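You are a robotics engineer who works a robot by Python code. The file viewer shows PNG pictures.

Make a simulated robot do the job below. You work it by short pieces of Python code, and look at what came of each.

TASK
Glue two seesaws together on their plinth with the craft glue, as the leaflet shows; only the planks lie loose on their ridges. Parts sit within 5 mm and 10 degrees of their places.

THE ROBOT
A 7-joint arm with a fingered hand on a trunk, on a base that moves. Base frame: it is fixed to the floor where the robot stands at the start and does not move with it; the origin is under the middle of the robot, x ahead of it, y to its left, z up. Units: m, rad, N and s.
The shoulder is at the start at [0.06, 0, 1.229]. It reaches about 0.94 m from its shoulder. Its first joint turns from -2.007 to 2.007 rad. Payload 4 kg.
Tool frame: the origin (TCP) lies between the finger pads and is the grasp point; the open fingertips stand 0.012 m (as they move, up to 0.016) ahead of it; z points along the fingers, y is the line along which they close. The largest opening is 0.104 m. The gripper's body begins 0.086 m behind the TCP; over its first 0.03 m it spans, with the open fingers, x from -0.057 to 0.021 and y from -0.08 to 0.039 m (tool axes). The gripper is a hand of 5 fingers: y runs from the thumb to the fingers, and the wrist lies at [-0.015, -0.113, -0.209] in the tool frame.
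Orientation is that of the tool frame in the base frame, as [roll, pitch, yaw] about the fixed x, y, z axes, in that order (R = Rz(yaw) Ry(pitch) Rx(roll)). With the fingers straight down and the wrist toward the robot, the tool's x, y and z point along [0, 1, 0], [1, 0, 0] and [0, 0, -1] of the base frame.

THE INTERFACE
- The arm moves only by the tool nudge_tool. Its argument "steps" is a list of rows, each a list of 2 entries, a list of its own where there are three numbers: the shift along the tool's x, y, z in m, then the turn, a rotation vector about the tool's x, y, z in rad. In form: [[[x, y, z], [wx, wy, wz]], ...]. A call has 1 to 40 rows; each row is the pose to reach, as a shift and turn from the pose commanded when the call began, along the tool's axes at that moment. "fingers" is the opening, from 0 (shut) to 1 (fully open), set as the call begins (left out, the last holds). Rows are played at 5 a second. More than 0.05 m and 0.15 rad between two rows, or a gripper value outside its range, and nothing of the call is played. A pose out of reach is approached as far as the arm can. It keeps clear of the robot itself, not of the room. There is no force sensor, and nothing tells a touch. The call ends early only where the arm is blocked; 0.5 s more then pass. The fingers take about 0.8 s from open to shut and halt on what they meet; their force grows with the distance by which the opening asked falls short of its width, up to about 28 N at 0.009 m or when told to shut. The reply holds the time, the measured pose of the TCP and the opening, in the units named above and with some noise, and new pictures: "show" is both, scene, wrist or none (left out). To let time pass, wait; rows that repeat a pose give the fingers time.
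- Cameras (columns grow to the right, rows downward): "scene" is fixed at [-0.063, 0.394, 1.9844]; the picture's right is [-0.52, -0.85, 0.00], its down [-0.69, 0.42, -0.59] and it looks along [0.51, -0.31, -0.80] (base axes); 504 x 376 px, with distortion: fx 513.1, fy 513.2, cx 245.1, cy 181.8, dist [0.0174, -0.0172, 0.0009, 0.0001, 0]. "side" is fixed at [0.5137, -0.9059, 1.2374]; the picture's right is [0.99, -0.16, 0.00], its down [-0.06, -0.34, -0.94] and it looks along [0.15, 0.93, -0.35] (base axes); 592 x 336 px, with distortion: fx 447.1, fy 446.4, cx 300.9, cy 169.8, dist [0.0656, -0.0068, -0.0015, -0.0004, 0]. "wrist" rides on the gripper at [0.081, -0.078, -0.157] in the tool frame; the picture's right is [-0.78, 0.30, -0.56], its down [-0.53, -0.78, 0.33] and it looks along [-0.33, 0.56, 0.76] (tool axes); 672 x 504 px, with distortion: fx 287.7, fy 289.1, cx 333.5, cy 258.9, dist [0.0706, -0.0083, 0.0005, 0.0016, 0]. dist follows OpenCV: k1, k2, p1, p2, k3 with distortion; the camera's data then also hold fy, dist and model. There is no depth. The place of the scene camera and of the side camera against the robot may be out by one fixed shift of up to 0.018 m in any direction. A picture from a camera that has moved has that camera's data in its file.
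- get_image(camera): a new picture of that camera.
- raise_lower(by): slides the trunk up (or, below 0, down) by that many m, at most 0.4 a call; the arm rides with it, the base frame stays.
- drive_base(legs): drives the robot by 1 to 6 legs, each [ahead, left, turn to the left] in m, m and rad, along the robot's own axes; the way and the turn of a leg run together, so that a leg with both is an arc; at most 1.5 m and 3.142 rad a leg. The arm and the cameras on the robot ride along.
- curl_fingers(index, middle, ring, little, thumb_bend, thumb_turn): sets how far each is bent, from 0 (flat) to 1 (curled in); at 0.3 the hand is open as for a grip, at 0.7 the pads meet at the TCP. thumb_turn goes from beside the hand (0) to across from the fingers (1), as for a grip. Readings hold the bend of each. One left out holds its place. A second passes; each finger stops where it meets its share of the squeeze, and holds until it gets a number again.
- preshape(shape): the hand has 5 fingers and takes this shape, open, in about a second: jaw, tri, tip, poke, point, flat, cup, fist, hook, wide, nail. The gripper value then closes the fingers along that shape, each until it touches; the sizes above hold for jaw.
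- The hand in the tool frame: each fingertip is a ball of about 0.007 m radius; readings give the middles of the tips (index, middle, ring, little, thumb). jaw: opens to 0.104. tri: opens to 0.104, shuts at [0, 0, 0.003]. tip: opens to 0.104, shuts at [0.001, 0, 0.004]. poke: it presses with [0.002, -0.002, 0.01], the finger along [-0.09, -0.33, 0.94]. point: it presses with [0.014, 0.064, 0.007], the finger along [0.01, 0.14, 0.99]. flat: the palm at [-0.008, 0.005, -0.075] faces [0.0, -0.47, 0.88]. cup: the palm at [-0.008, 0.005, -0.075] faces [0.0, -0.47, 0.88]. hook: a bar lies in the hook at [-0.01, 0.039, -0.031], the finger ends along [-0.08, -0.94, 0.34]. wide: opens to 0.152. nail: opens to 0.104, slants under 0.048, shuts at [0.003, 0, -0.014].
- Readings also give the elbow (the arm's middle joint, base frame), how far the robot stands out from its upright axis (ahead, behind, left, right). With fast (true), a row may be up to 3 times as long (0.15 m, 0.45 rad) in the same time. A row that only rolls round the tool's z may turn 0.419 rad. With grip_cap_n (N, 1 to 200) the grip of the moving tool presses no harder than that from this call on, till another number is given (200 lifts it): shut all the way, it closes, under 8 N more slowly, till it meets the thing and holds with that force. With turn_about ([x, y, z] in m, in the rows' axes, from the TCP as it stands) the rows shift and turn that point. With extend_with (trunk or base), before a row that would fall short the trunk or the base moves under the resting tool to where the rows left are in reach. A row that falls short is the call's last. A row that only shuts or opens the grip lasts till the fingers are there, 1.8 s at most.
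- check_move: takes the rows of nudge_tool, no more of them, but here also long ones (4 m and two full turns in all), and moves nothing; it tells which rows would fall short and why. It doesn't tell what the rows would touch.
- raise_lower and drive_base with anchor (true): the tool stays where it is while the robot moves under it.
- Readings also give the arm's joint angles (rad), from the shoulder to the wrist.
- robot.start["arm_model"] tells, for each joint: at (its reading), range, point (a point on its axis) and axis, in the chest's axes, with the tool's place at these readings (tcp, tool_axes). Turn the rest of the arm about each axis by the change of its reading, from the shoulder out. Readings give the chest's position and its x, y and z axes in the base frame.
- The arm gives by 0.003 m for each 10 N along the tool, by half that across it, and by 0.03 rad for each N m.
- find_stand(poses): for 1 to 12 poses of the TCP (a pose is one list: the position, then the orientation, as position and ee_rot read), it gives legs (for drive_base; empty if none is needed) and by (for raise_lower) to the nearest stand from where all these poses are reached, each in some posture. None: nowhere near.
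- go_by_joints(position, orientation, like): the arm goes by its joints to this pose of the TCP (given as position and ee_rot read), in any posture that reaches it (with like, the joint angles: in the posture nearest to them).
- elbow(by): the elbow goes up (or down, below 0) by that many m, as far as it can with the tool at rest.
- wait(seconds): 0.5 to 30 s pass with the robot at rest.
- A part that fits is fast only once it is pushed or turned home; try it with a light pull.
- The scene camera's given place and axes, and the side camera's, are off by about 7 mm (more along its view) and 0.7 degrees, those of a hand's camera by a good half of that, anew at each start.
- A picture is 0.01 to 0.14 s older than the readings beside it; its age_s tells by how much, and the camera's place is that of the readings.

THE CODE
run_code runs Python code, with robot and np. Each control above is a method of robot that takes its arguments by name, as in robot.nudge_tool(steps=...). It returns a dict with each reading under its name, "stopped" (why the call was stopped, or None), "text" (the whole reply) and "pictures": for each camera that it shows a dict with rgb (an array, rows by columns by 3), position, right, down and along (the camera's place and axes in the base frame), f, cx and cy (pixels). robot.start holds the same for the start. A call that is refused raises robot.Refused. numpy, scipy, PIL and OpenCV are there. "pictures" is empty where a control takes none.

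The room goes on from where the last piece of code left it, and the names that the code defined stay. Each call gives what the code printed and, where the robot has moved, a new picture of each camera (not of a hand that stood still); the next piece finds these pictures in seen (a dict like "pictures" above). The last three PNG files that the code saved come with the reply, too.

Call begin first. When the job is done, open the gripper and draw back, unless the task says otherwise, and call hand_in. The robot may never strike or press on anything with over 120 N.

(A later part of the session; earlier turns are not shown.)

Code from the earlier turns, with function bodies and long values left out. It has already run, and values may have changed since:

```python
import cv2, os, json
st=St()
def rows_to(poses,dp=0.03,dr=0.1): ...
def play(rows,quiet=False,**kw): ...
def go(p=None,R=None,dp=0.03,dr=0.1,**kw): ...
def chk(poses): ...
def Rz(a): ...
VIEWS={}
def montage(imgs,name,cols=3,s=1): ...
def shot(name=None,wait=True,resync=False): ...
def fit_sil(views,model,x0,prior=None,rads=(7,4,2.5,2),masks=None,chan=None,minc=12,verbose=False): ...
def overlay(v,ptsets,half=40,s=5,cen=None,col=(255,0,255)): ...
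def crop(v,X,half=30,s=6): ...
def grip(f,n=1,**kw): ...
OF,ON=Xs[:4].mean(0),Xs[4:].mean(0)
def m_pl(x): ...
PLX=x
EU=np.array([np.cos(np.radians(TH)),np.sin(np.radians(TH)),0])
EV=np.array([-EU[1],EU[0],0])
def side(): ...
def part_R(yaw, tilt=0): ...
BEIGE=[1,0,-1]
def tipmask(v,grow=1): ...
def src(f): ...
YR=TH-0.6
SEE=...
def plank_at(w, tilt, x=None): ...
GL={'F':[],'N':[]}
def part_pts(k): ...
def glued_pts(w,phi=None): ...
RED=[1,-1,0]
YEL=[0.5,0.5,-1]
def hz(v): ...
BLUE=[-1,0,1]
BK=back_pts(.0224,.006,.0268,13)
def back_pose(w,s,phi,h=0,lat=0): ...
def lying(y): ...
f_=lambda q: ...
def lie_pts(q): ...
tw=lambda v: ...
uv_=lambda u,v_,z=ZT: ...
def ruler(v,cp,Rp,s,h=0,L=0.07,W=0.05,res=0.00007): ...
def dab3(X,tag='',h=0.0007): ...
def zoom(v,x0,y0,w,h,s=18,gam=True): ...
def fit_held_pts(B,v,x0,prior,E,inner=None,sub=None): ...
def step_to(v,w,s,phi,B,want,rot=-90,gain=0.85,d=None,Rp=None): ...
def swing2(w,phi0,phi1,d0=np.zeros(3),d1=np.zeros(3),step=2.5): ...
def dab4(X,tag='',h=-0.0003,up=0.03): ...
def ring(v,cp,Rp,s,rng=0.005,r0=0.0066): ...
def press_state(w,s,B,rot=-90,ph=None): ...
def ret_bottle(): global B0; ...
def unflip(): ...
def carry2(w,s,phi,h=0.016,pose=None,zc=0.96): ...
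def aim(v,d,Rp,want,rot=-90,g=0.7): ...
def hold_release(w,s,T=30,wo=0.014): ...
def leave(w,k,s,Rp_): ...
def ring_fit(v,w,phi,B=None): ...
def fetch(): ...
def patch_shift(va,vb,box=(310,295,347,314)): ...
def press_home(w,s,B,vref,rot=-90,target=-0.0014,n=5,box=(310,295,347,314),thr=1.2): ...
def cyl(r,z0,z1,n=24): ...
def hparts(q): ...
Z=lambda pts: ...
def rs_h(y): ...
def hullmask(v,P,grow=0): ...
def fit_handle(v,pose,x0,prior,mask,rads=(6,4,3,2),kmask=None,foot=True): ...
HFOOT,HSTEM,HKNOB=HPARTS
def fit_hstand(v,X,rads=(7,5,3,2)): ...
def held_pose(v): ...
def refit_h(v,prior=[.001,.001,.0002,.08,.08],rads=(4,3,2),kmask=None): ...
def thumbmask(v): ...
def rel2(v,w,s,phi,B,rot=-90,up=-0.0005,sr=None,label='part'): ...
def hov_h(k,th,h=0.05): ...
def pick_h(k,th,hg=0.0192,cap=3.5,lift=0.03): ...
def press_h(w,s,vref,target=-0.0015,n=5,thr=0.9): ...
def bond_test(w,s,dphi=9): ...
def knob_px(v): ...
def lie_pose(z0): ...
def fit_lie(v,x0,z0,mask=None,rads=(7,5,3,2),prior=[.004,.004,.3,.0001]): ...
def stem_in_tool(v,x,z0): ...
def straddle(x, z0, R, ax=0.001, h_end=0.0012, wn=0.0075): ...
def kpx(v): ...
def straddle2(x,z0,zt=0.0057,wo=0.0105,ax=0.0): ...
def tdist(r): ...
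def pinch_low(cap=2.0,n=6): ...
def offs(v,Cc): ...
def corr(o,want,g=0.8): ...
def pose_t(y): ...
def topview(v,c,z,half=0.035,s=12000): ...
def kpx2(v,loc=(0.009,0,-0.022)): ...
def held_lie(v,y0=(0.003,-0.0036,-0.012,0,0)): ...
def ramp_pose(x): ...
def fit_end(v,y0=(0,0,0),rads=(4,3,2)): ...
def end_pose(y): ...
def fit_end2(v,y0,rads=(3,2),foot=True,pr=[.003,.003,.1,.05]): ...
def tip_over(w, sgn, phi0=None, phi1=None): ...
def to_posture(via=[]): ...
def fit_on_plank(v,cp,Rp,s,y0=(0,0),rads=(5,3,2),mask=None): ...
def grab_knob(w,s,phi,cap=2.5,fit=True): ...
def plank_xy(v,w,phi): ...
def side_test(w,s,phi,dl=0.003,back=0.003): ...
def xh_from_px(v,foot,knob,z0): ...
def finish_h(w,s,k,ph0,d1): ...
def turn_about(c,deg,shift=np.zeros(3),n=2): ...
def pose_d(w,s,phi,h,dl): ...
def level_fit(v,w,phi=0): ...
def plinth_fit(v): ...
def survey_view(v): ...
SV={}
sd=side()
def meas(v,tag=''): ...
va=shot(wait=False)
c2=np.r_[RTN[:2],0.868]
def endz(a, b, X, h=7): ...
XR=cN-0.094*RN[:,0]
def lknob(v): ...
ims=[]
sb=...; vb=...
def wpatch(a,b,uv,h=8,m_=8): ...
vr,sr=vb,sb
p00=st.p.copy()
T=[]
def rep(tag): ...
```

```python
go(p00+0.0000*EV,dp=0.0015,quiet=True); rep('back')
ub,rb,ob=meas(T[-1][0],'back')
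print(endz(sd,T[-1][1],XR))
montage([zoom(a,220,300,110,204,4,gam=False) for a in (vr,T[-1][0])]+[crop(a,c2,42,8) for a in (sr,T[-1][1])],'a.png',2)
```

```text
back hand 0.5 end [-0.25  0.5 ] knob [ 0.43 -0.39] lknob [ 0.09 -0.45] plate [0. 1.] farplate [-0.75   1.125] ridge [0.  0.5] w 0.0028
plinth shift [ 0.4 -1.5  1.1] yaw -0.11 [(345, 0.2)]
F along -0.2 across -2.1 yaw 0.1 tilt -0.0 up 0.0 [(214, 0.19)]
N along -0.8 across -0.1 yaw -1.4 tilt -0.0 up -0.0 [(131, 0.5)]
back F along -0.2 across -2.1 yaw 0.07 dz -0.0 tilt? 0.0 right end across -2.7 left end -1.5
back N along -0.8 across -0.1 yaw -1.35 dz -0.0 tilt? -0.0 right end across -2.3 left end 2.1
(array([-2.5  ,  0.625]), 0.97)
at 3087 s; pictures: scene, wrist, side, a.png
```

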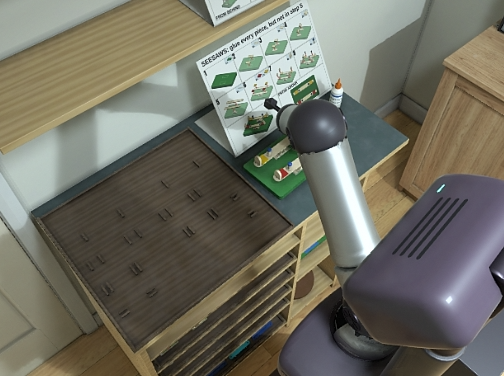

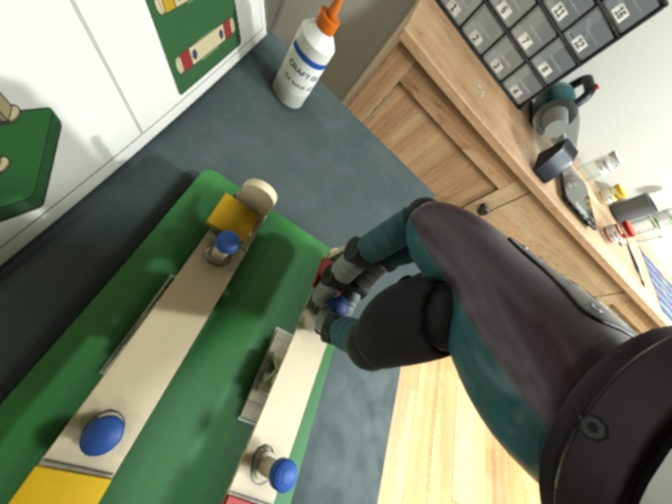

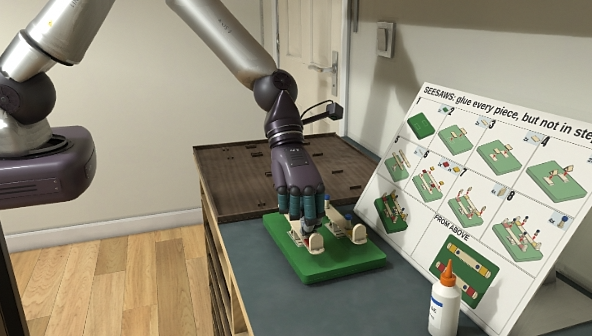

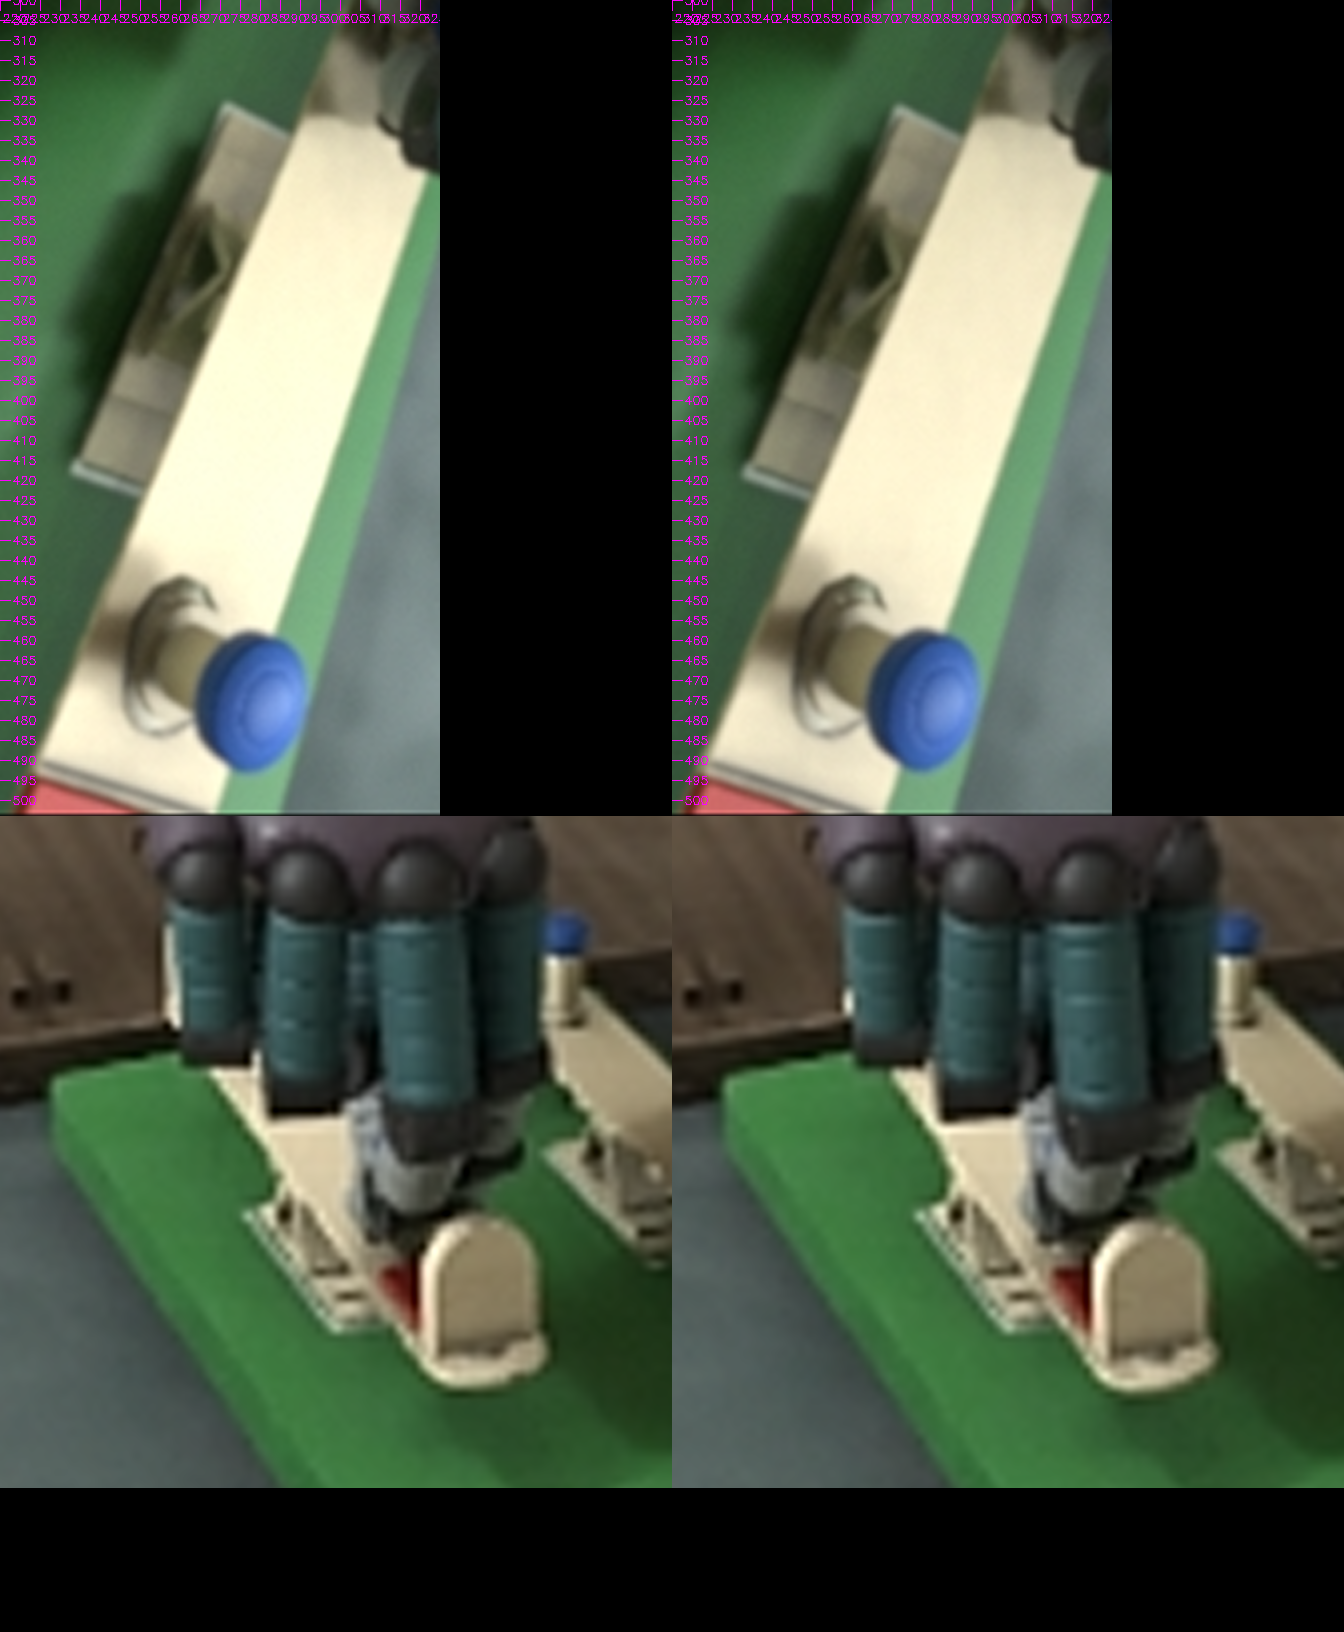

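```python
turn_about(st.p.copy(),0.7); rep('turn'); ub,rb,ob=meas(T[-1][0],'turn')
grip(0.016/0.104); robot.wait(seconds=0.6); q=shot(); s1=side(); print(np.round(q['tips'][[0,1,4]].ravel()*1000,1), endz(sd,s1,XR))
montage([zoom(q,265,275,80,80,9),crop(s1,c2,42,8)],'a.png',2)
```

```text
turn hand 0.1 end [-0.25   0.375] knob [ 0.6  -0.41] lknob [ 0.05 -0.54] plate [-2.25  0.25] farplate [-2.375 -1.125] ridge [-1.375  0.   ] w 0.0028
plinth shift [ 0.2 -1.   1.1] yaw -0.12 [(338, 0.2)]
F along -0.2 across -2.2 yaw 0.1 tilt -0.0 up 0.0 [(208, 0.19)]
N along -0.8 across -1.0 yaw -0.9 tilt -0.0 up -0.0 [(143, 0.43)]
turn F along -0.2 across -2.2 yaw 0.06 dz -0.0 tilt? 0.0 right end across -2.8 left end -1.5
turn N along -0.8 across -1.0 yaw -0.90 dz -0.0 tilt? -0.0 right end across -2.8 left end 0.6
[  8.7  15.4   4.4  -8.7  15.3   4.1   0.1 -15.2   3.1] (array([-3.  ,  0.75]), 0.98)
at 3091 s; pictures: scene, wrist, side, a.png
```

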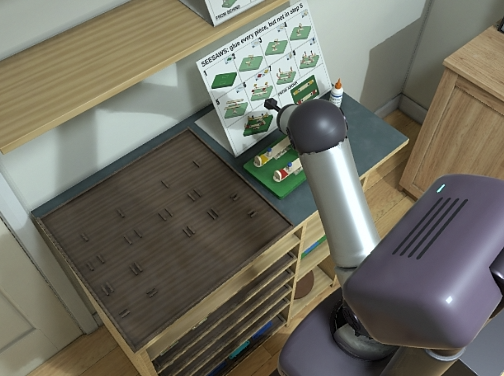

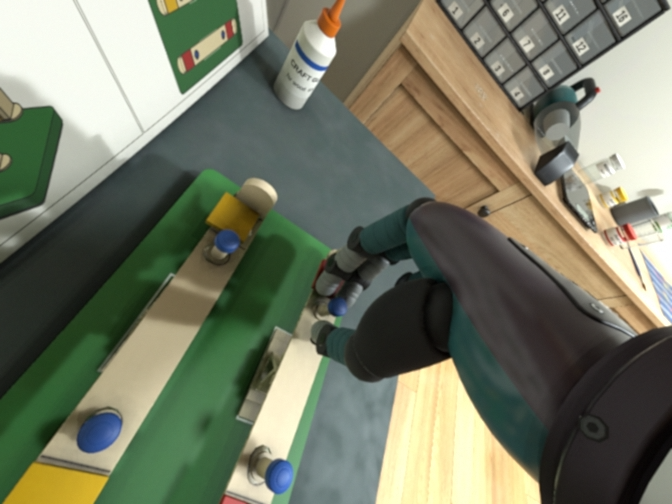

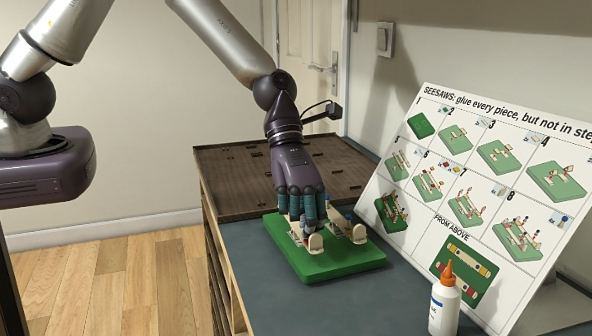

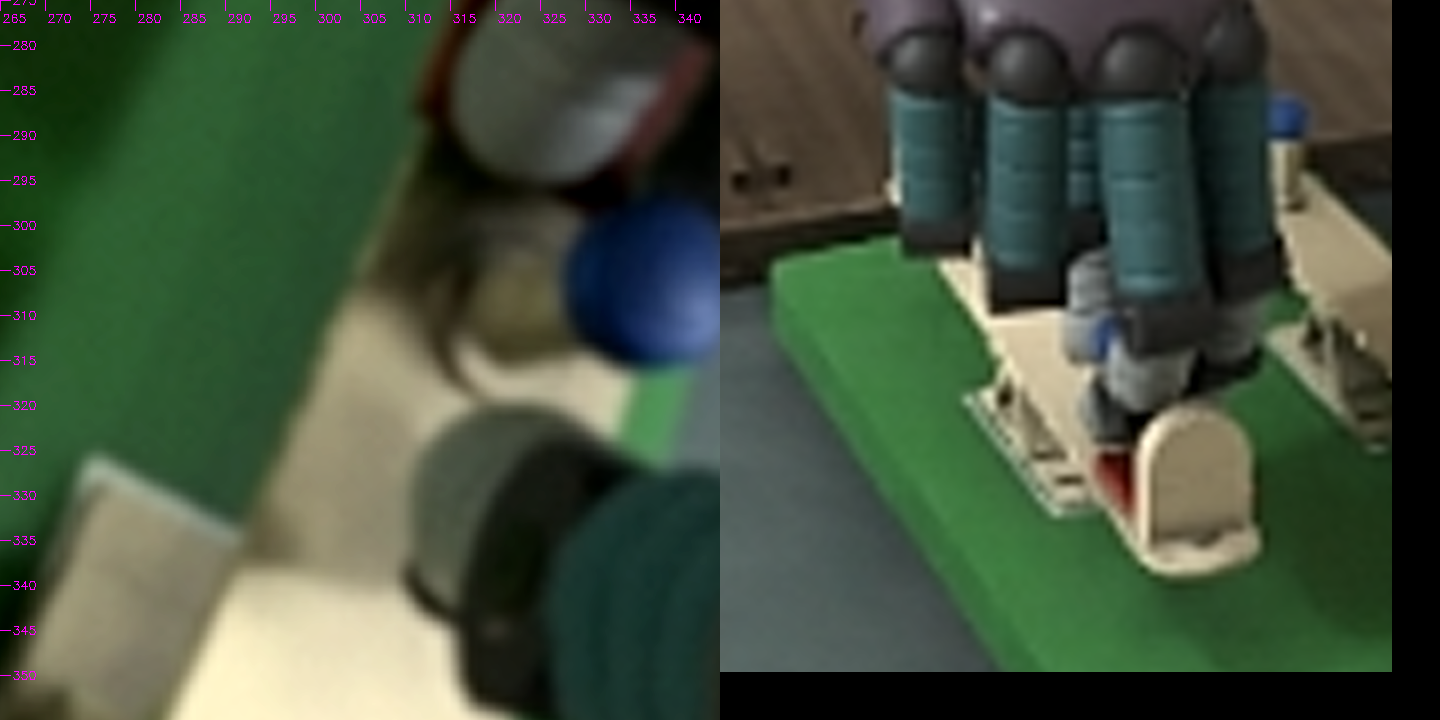

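```python
go(st.p+[0,0,0.008],dp=0.003,quiet=True); grip(0.022/0.104)
go(st.p+[0,0,0.02],dp=0.005,quiet=True); go(st.p+[0,0,0.045],dp=0.015,quiet=True); grip(0.01/0.104)
robot.wait(seconds=1.5); s2=side(); print(endz(sd,s2,XR))
old=dict(SV); print({k:type(v_) for k,v_ in old.items()})
for k in ('svL','svR'): print(k,np.round(VIEWS[k]['cmd'][0],4),np.round(VIEWS[k]['p'],4))
montage([crop(sd,c2,50,8),crop(s2,c2,50,8)],'a.png',2)
```

```text
(array([-2.875,  0.625]), 0.97)
{'svL': <class 'tuple'>, 'svR': <class 'tuple'>}
svL [ 0.5879 -0.2335  0.9559] [ 0.5894 -0.2341  0.9571]
svR [ 0.6065 -0.3216  0.9559] [ 0.6065 -0.3203  0.9559]
at 3097 s; pictures: scene, wrist, side, a.png
```

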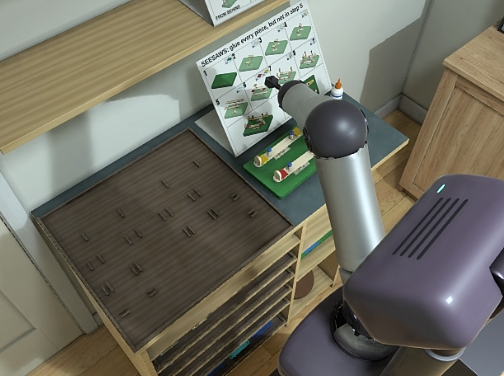

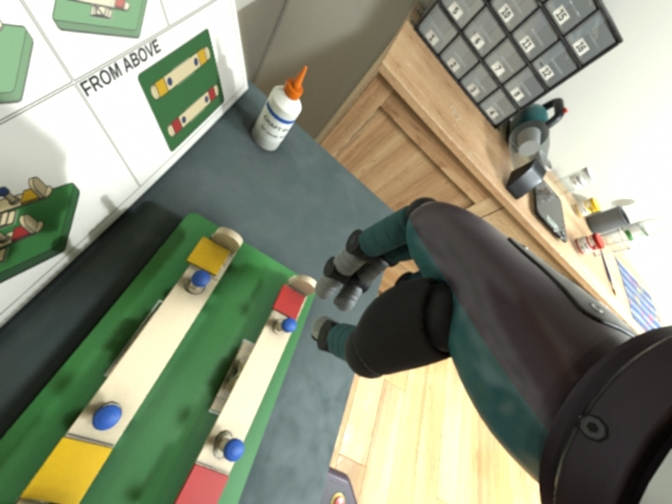

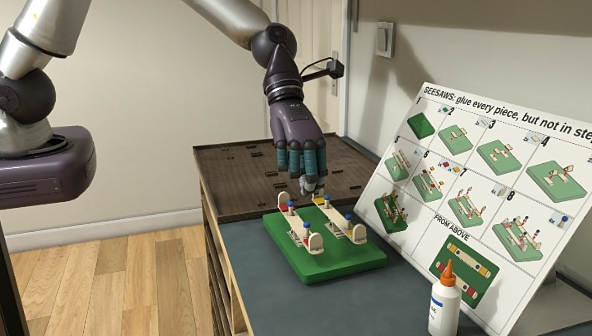

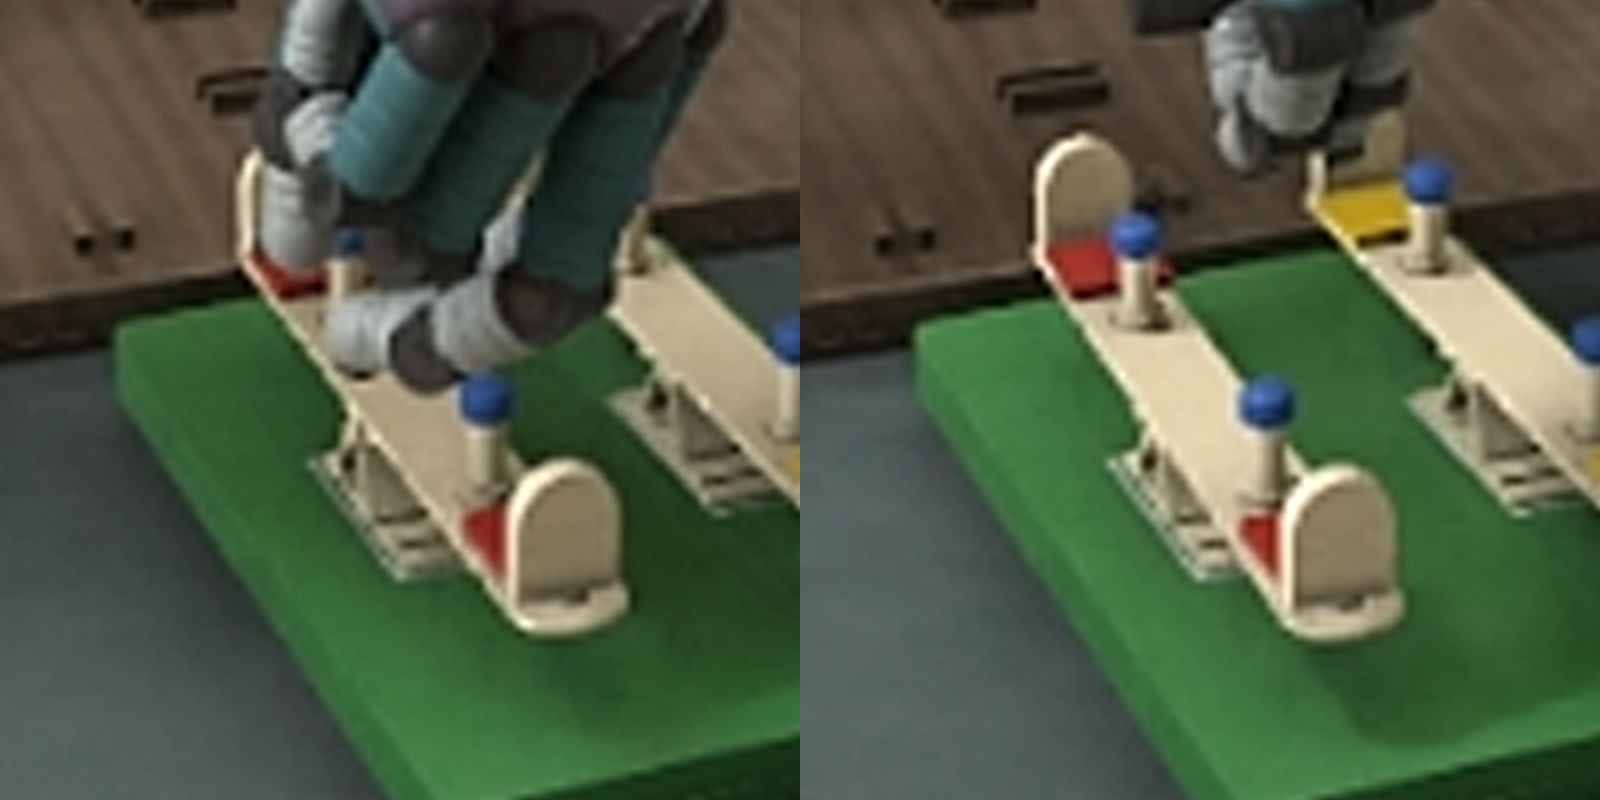

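```python
SEE['N']['x']=np.array([-0.0007,-0.001,np.radians(-1.0),0,0])
NS={}; ims=[]
for k in ('svL','svR'):
    pp,RR=VIEWS[k]['cmd']; a=st.p.copy(); a[2]=max(a[2],pp[2]+0.015); path=[(a,st.R),(np.r_[pp[:2],a[2]],RR),(pp,RR)]; assert chk(path).startswith('every')
    play(rows_to(path,0.03,0.12),quiet=True); q=shot(k+'2')
    im=np.mean([q['rgb']]+[robot.get_image(camera='wrist')['pictures']['wrist']['rgb'] for _ in range(2)],0); q['rgb']=im.round().astype('u1')
    NS[k]=meas(q,k); u,res,outs=NS[k]; ims.append(overlay(u,outs,half=200,s=2))
montage(ims,'a.png',2)
```

```text
plinth shift [ 0.2 -1.5  0.6] yaw -0.01 [(555, 0.19)]
F along -0.0 across -2.2 yaw 0.3 tilt -0.0 up 0.0 [(99, 0.1)]
N along -0.7 across -0.6 yaw -1.9 tilt -0.0 up 0.0 [(84, 0.08)]
svL F along -0.0 across -2.2 yaw 0.29 dz -0.0 tilt? 0.0 right end across -2.6 left end -1.9
svL N along -0.7 across -0.6 yaw -1.94 dz -0.0 tilt? 0.0 right end across -3.5 left end 2.2
plinth shift [-0.2 -0.8  1.5] yaw -0.03 [(462, 0.11)]
F along -0.0 across -2.2 yaw 0.1 tilt -0.0 up 0.0 [(73, 0.08)]
N along -0.7 across -0.7 yaw -2.0 tilt -0.0 up -0.0 [(144, 0.08)]
svR F along -0.0 across -2.2 yaw 0.07 dz -0.0 tilt? 0.0 right end across -2.8 left end -1.6
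svR N along -0.7 across -0.7 yaw -2.05 dz -0.0 tilt? -0.0 right end across -3.7 left end 2.3
at 3102 s; pictures: scene, wrist, side, a.png
```

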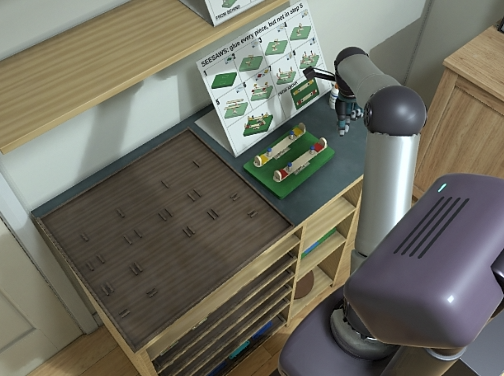

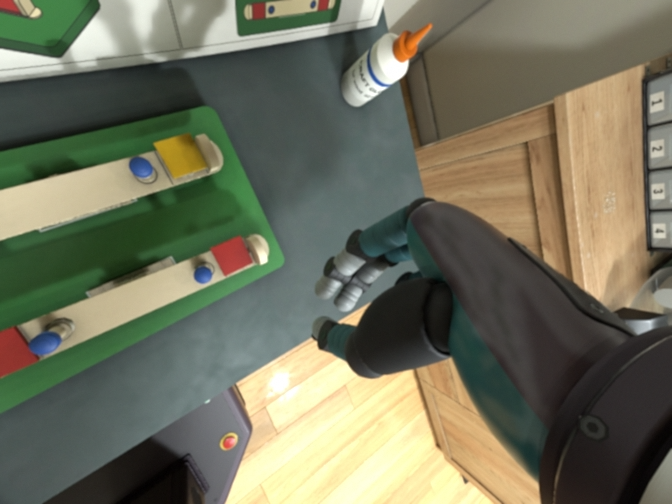

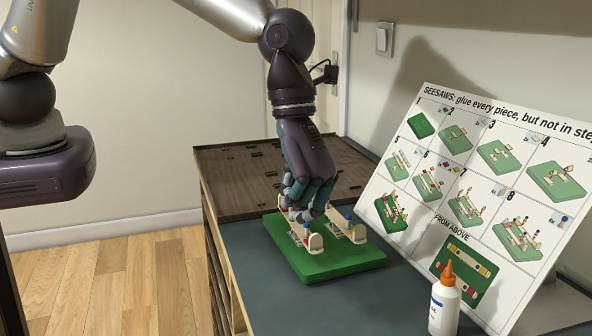

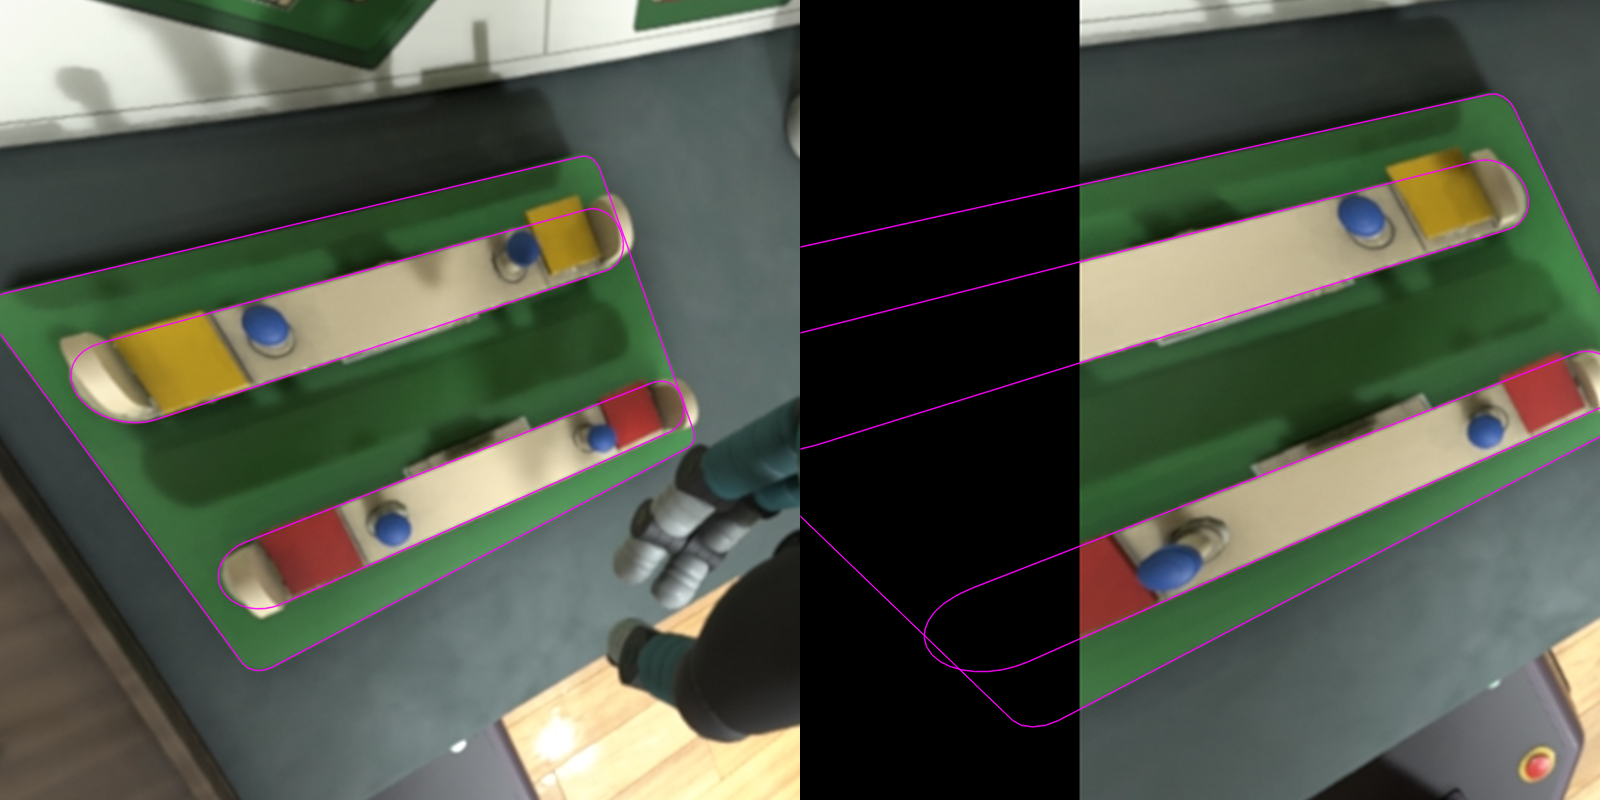

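```python
print(PLX,np.degrees(PLX[2]),OF,ON); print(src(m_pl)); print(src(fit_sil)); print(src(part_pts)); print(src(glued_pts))
print(RED,YEL,BLUE,BEIGE)
```

```text
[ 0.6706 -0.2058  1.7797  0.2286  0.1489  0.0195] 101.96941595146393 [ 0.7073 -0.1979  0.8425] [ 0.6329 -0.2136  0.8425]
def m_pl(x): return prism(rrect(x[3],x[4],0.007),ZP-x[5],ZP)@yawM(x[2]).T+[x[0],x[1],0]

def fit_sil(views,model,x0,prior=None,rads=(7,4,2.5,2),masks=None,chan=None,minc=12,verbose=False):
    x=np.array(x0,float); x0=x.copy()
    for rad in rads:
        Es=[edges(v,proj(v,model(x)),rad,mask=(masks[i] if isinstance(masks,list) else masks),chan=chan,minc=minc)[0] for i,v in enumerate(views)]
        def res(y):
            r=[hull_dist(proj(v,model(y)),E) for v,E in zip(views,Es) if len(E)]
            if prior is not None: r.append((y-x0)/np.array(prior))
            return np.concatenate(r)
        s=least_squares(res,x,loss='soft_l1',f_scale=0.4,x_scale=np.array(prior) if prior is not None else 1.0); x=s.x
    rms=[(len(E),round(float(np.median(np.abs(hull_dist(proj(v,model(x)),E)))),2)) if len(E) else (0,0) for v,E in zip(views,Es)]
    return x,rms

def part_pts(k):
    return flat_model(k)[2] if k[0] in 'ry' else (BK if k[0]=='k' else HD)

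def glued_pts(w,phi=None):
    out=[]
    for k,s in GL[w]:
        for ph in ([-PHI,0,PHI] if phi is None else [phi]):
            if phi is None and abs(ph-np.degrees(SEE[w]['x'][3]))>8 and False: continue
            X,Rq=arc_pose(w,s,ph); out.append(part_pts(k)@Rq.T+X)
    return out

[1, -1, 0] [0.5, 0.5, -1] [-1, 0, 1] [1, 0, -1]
at 3102 s; pictures: none, as the robot has not moved
```

```python
def parts_report(NS,verbose=True):
    us=[NS[k][0] for k in NS]; out={}
    ev=np.array([np.cos(PLX[2]),np.sin(PLX[2]),0]); eu=np.array([ev[1],-ev[0],0])
    for w_,O_ in (('N',ON),('F',OF)):
        cp=np.mean([NS[k][1][w_][1] for k in NS],0); xx=np.mean([NS[k][1][w_][0] for k in NS],0); Rp=part_R(YR+np.degrees(xx[2]),0)
        print(w_,'plank',np.round([(cp-O_)@ev*1e3,(cp-O_)@eu*1e3],1),'yaw',round(YR+np.degrees(xx[2])+90-np.degrees(PLX[2]),2))
        for k,s_ in GL[w_]:
            if k[0]=='k':
                sn=np.sign(s_)*0.0885; X=cp+Rp[:,0]*s_; print('  ',k,'(own offset not refitted) plinth',np.round([(X-O_)@ev*1e3-sn*1e3,(X-O_)@eu*1e3],1)); continue
            B=HKNOB if k[0]=='h' else part_pts(k); ch={'r':RED,'y':YEL,'h':BLUE}[k[0]]
            model=lambda y: (B@Rz(np.degrees(y[2])).T+[s_+y[0],y[1],0])@Rp.T+cp
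            ms=[]
            for u in us:
                m=tipmask(u,3)
                if k[0]!='h':
                    for k2,s2 in GL[w_]:
                        if k2[0] in 'kh': m=m|hullmask(u,(part_pts(k2)+[s2,0,0])@Rp.T+cp,2)
                ms.append(m)
            y,rms=fit_sil(us,model,np.zeros(3),prior=[.004,.004,.1 if k[0]!='h' else 1e-4],masks=ms,chan=ch,rads=(7,5,3,2),minc=10)
            X=cp+Rp@np.array([s_+y[0],y[1],0]); d=np.array([(X-O_)@ev-s_,(X-O_)@eu])*1e3
            print('  ',k,'on plank along %.1f across %.1f yaw %.1f |'%(y[0]*1e3,-y[1]*1e3,np.degrees(y[2])),'plinth',np.round(d,1),'=%.1f'%np.linalg.norm(d),rms); out[k]=(y,model(y))
    return out
PR=parts_report(NS)
montage([overlay(NS['svL'][0],[a[1] for a in PR.values()],half=170,s=5)],'a.png',1)
```

```text
N plank [ 0.5 -1.2] yaw -2.66
   rA on plank along -0.5 across 0.9 yaw -0.1 | plinth [-0.1  3. ] =3.0 [(86, 0.09), (41, 0.13)]
   rB on plank along 1.6 across 2.7 yaw 2.1 | plinth [ 2.1 -1.7] =2.7 [(32, 0.26), (56, 0.08)]
   kB (own offset not refitted) plinth [ 2.3 -5.2]
   kA (own offset not refitted) plinth [0.9 2.9]
   hC on plank along 2.0 across 0.6 yaw -0.0 | plinth [ 2.5 -2.7] =3.7 [(31, 0.52), (38, 0.24)]
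   hD on plank along -1.6 across -0.2 yaw -0.0 | plinth [-1.1  0.6] =1.3 [(37, 0.2), (58, 0.27)]
F plank [ 1.6 -2. ] yaw -0.49
   yB on plank along 0.7 across 0.5 yaw 1.4 | plinth [ 2.3 -0.9] =2.5 [(83, 0.13), (0, 0)]
   yA on plank along -0.7 across 5.0 yaw 1.6 | plinth [0.8 2.3] =2.5 [(38, 0.48), (71, 0.24)]
   kD (own offset not refitted) plinth [ 1.6 -1.3]
   kC (own offset not refitted) plinth [ 1.9 -2.8]
   hB on plank along -0.5 across 1.2 yaw 0.0 | plinth [ 1.1 -0.4] =1.2 [(47, 0.17), (0, 0)]
   hA on plank along 0.9 across 1.4 yaw -0.0 | plinth [ 2.4 -1. ] =2.7 [(36, 0.51), (47, 0.25)]
at 3102 s; pictures: a.png
```

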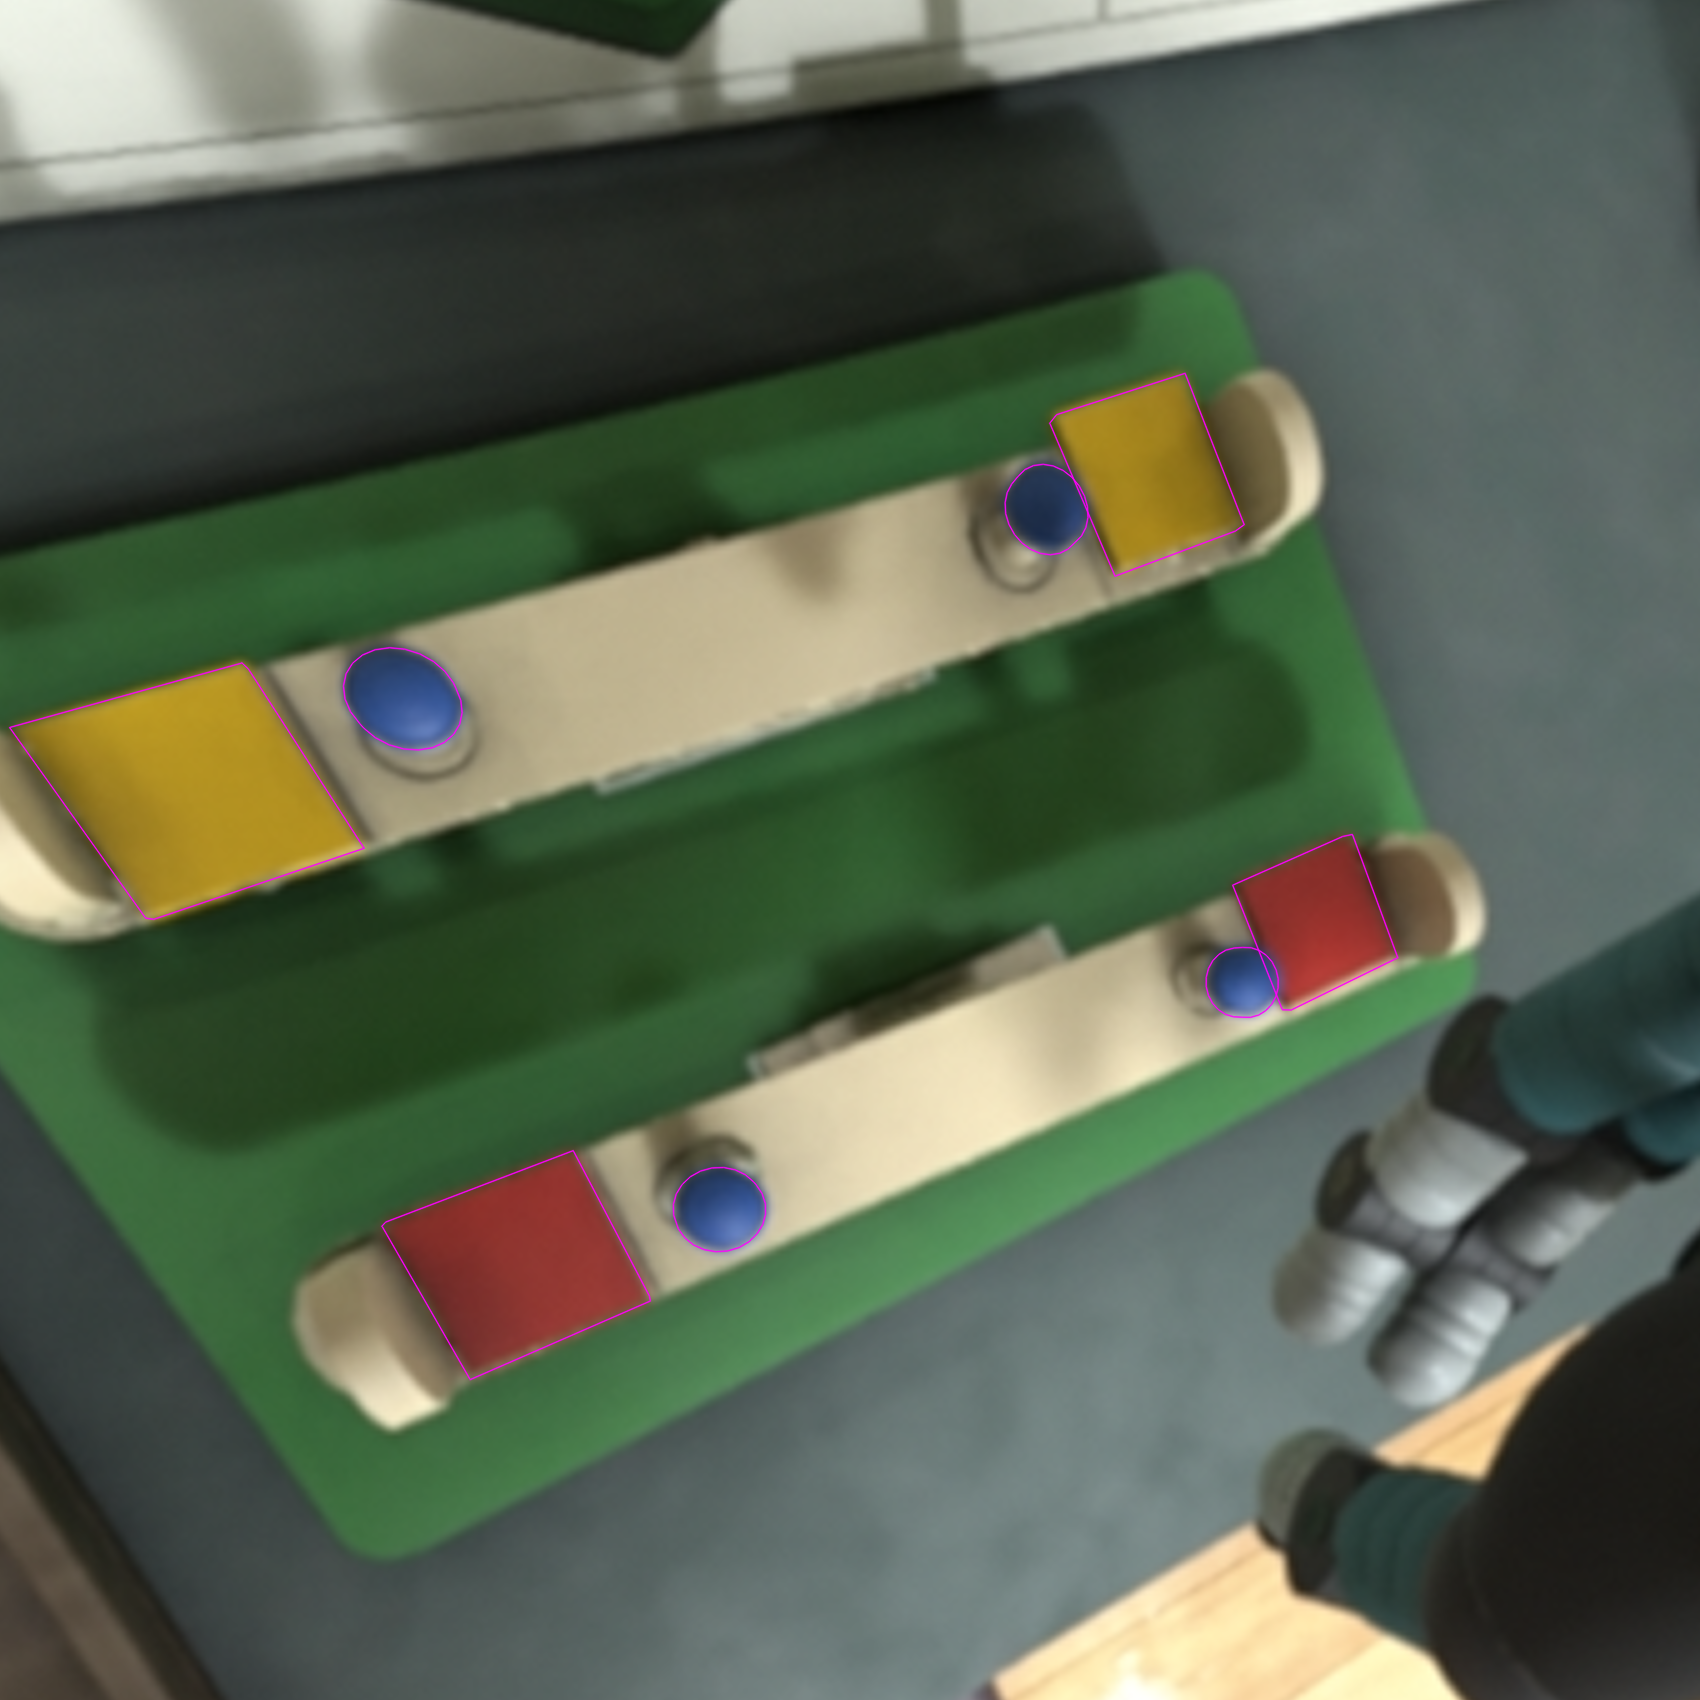

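```python
xx=np.mean([NS[k][1]['N'][0] for k in NS],0); SEE['N']['x']=np.array([xx[0],xx[1],xx[2],0,0])
cp,Rp=plank_at('N',0)
r=grip(0.008/0.104); tips=np.array(r['fingertips']); print(np.round(tips*1e3,1))
_,Rh=back_pose('N',-0.046,0,0); print(np.round(Rh,3), Rh[:,0]@EU)
Xe=cp+Rp@np.array([-0.0868,0.0112,0.013]); print((Xe-cp)@EU)
def ppose(gap,h=0): return Xe-(0.007+gap)*EU+[0,0,h]-Rh@tips[0]
path=[(st.p+[0,0,0.01],st.R),(np.r_[ppose(0.008)[:2],0.96],Rh),(ppose(0.008,0.03),Rh)]; print(chk(path))
play(rows_to(path,0.03,0.1),quiet=True); q=shot(); s3=side(); print('err',np.round((q['p']-st.p)*1e3,1),endz(sd,s3,XR))
uq,rq,oq=meas(q,'pre')
montage([overlay(q,[(BK+[-0.0868,0,0])@Rp.T+cp,np.array([Xe,Xe-0.015*EU])],half=60,s=7),crop(s3,c2-0.05*EV+[0,0,0.02],50,8)],'a.png',2)
```

```text
[[  9.2  10.2   3.9]
 [ -8.5  11.    2.9]
 [-23.3  -7.3 -56.8]
 [-37.5  -8.  -63.2]
 [  0.1 -11.1   1.9]]
[[ 0.987  0.162  0.   ]
 [ 0.162 -0.987  0.   ]
 [ 0.     0.    -1.   ]] 0.9989775284213966
-0.01511273178442344
every row is in reach
fingertips at the last pose, as now bent (base frame): [[0.618, -0.304, 0.911], [0.601, -0.309, 0.912], [0.582, -0.292, 0.972], [0.57, -0.293, 0.978], [0.606, -0.285, 0.913]]
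err [-1.2 -0.2  0.2] (array([-2.875,  0.875]), 0.93)
plinth shift [ 1.5 -0.6  3.4] yaw -0.11 [(328, 0.17)]
F along -3.2 across -2.9 yaw -0.3 tilt -0.0 up 0.0 [(68, 0.21)]
N along -0.1 across -0.8 yaw -2.2 tilt 0.0 up -0.0 [(135, 0.28)]
pre F along -3.2 across -2.9 yaw -0.26 dz -0.0 tilt? 0.0 right end across -3.9 left end -2.0
pre N along -0.1 across -0.8 yaw -2.25 dz 0.0 tilt? -0.0 right end across -4.1 left end 2.4
at 3107 s; pictures: scene, wrist, side, a.png
```

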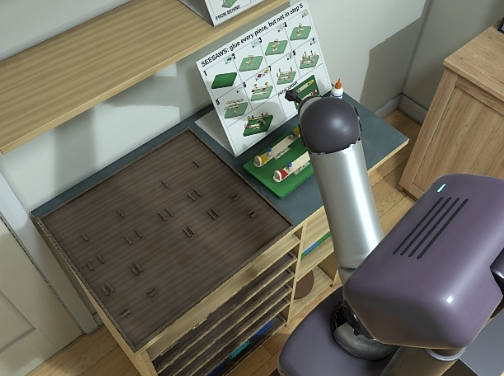

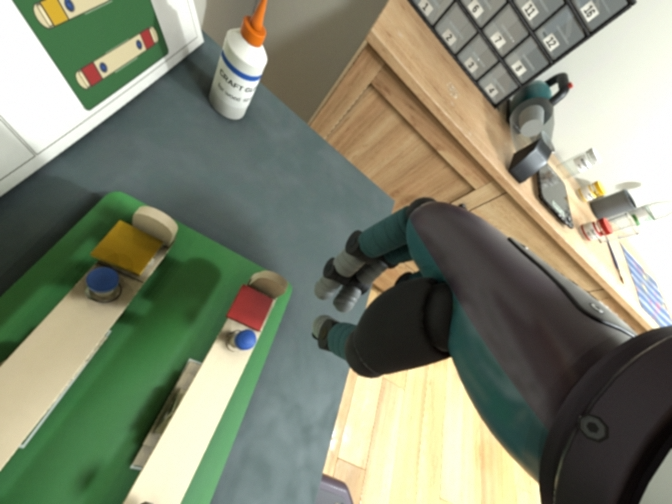

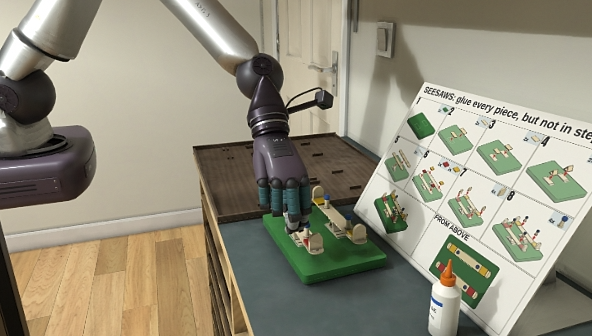

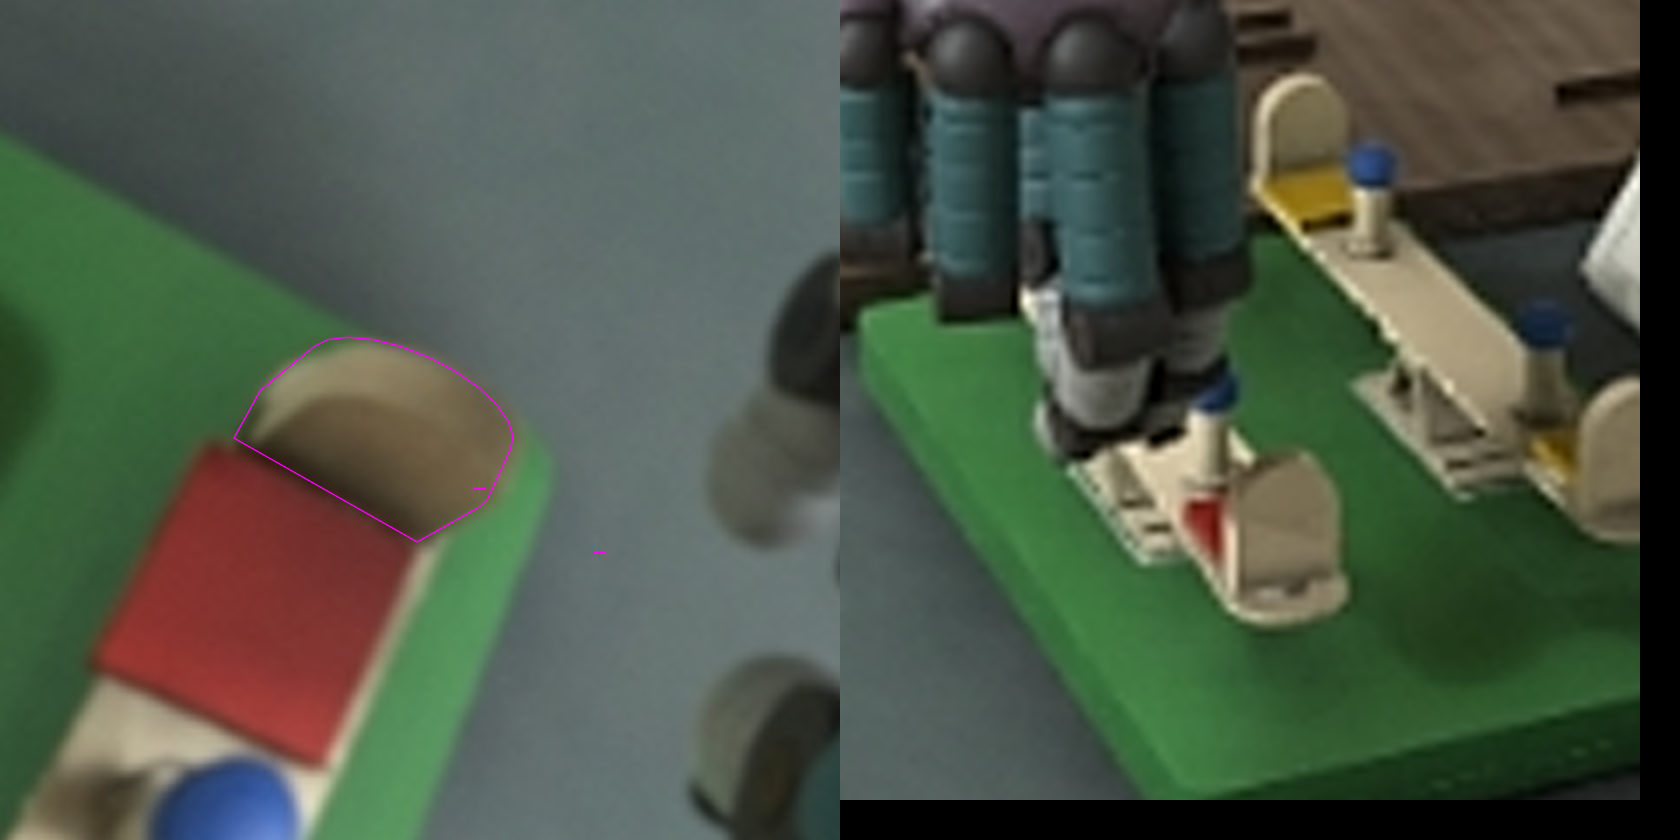

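```python
go(ppose(0.008,0),dp=0.008,quiet=True); q=shot(); s3=side()
XR2=XR+0.004*EU
def stat(tag):
    global q,s4
    q=shot(); s4=side(); tp=q['p']+q['R']@tips[0]
    print(tag,'tip rel edge (EV,EU,z)',np.round([(tp-Xe)@EV*1e3,(tp-Xe)@EU*1e3,(tp-Xe)[2]*1e3],1),'end',endz(s2,s4,XR2,5))
stat('down')
for g in (0.004,0.002):
    go(ppose(g,0),dp=0.002,quiet=True); stat(g)
montage([overlay(q,[(BK+[-0.0868,0,0])@Rp.T+cp],half=45,s=9),crop(s4,c2-0.07*EV+[0,0,0.01],32,12)],'a.png',2)
```

```text
down tip rel edge (EV,EU,z) [ -0.3 -16.2  -0.1] end (array([0.5  , 1.625]), 0.73)
0.004 tip rel edge (EV,EU,z) [  1.3 -12.3  -1.6] end (array([0.625, 1.625]), 0.72)
0.002 tip rel edge (EV,EU,z) [  0.7 -10.1  -0.6] end (array([0.625, 1.625]), 0.72)
at 3112 s; pictures: scene, wrist, side, a.png
```

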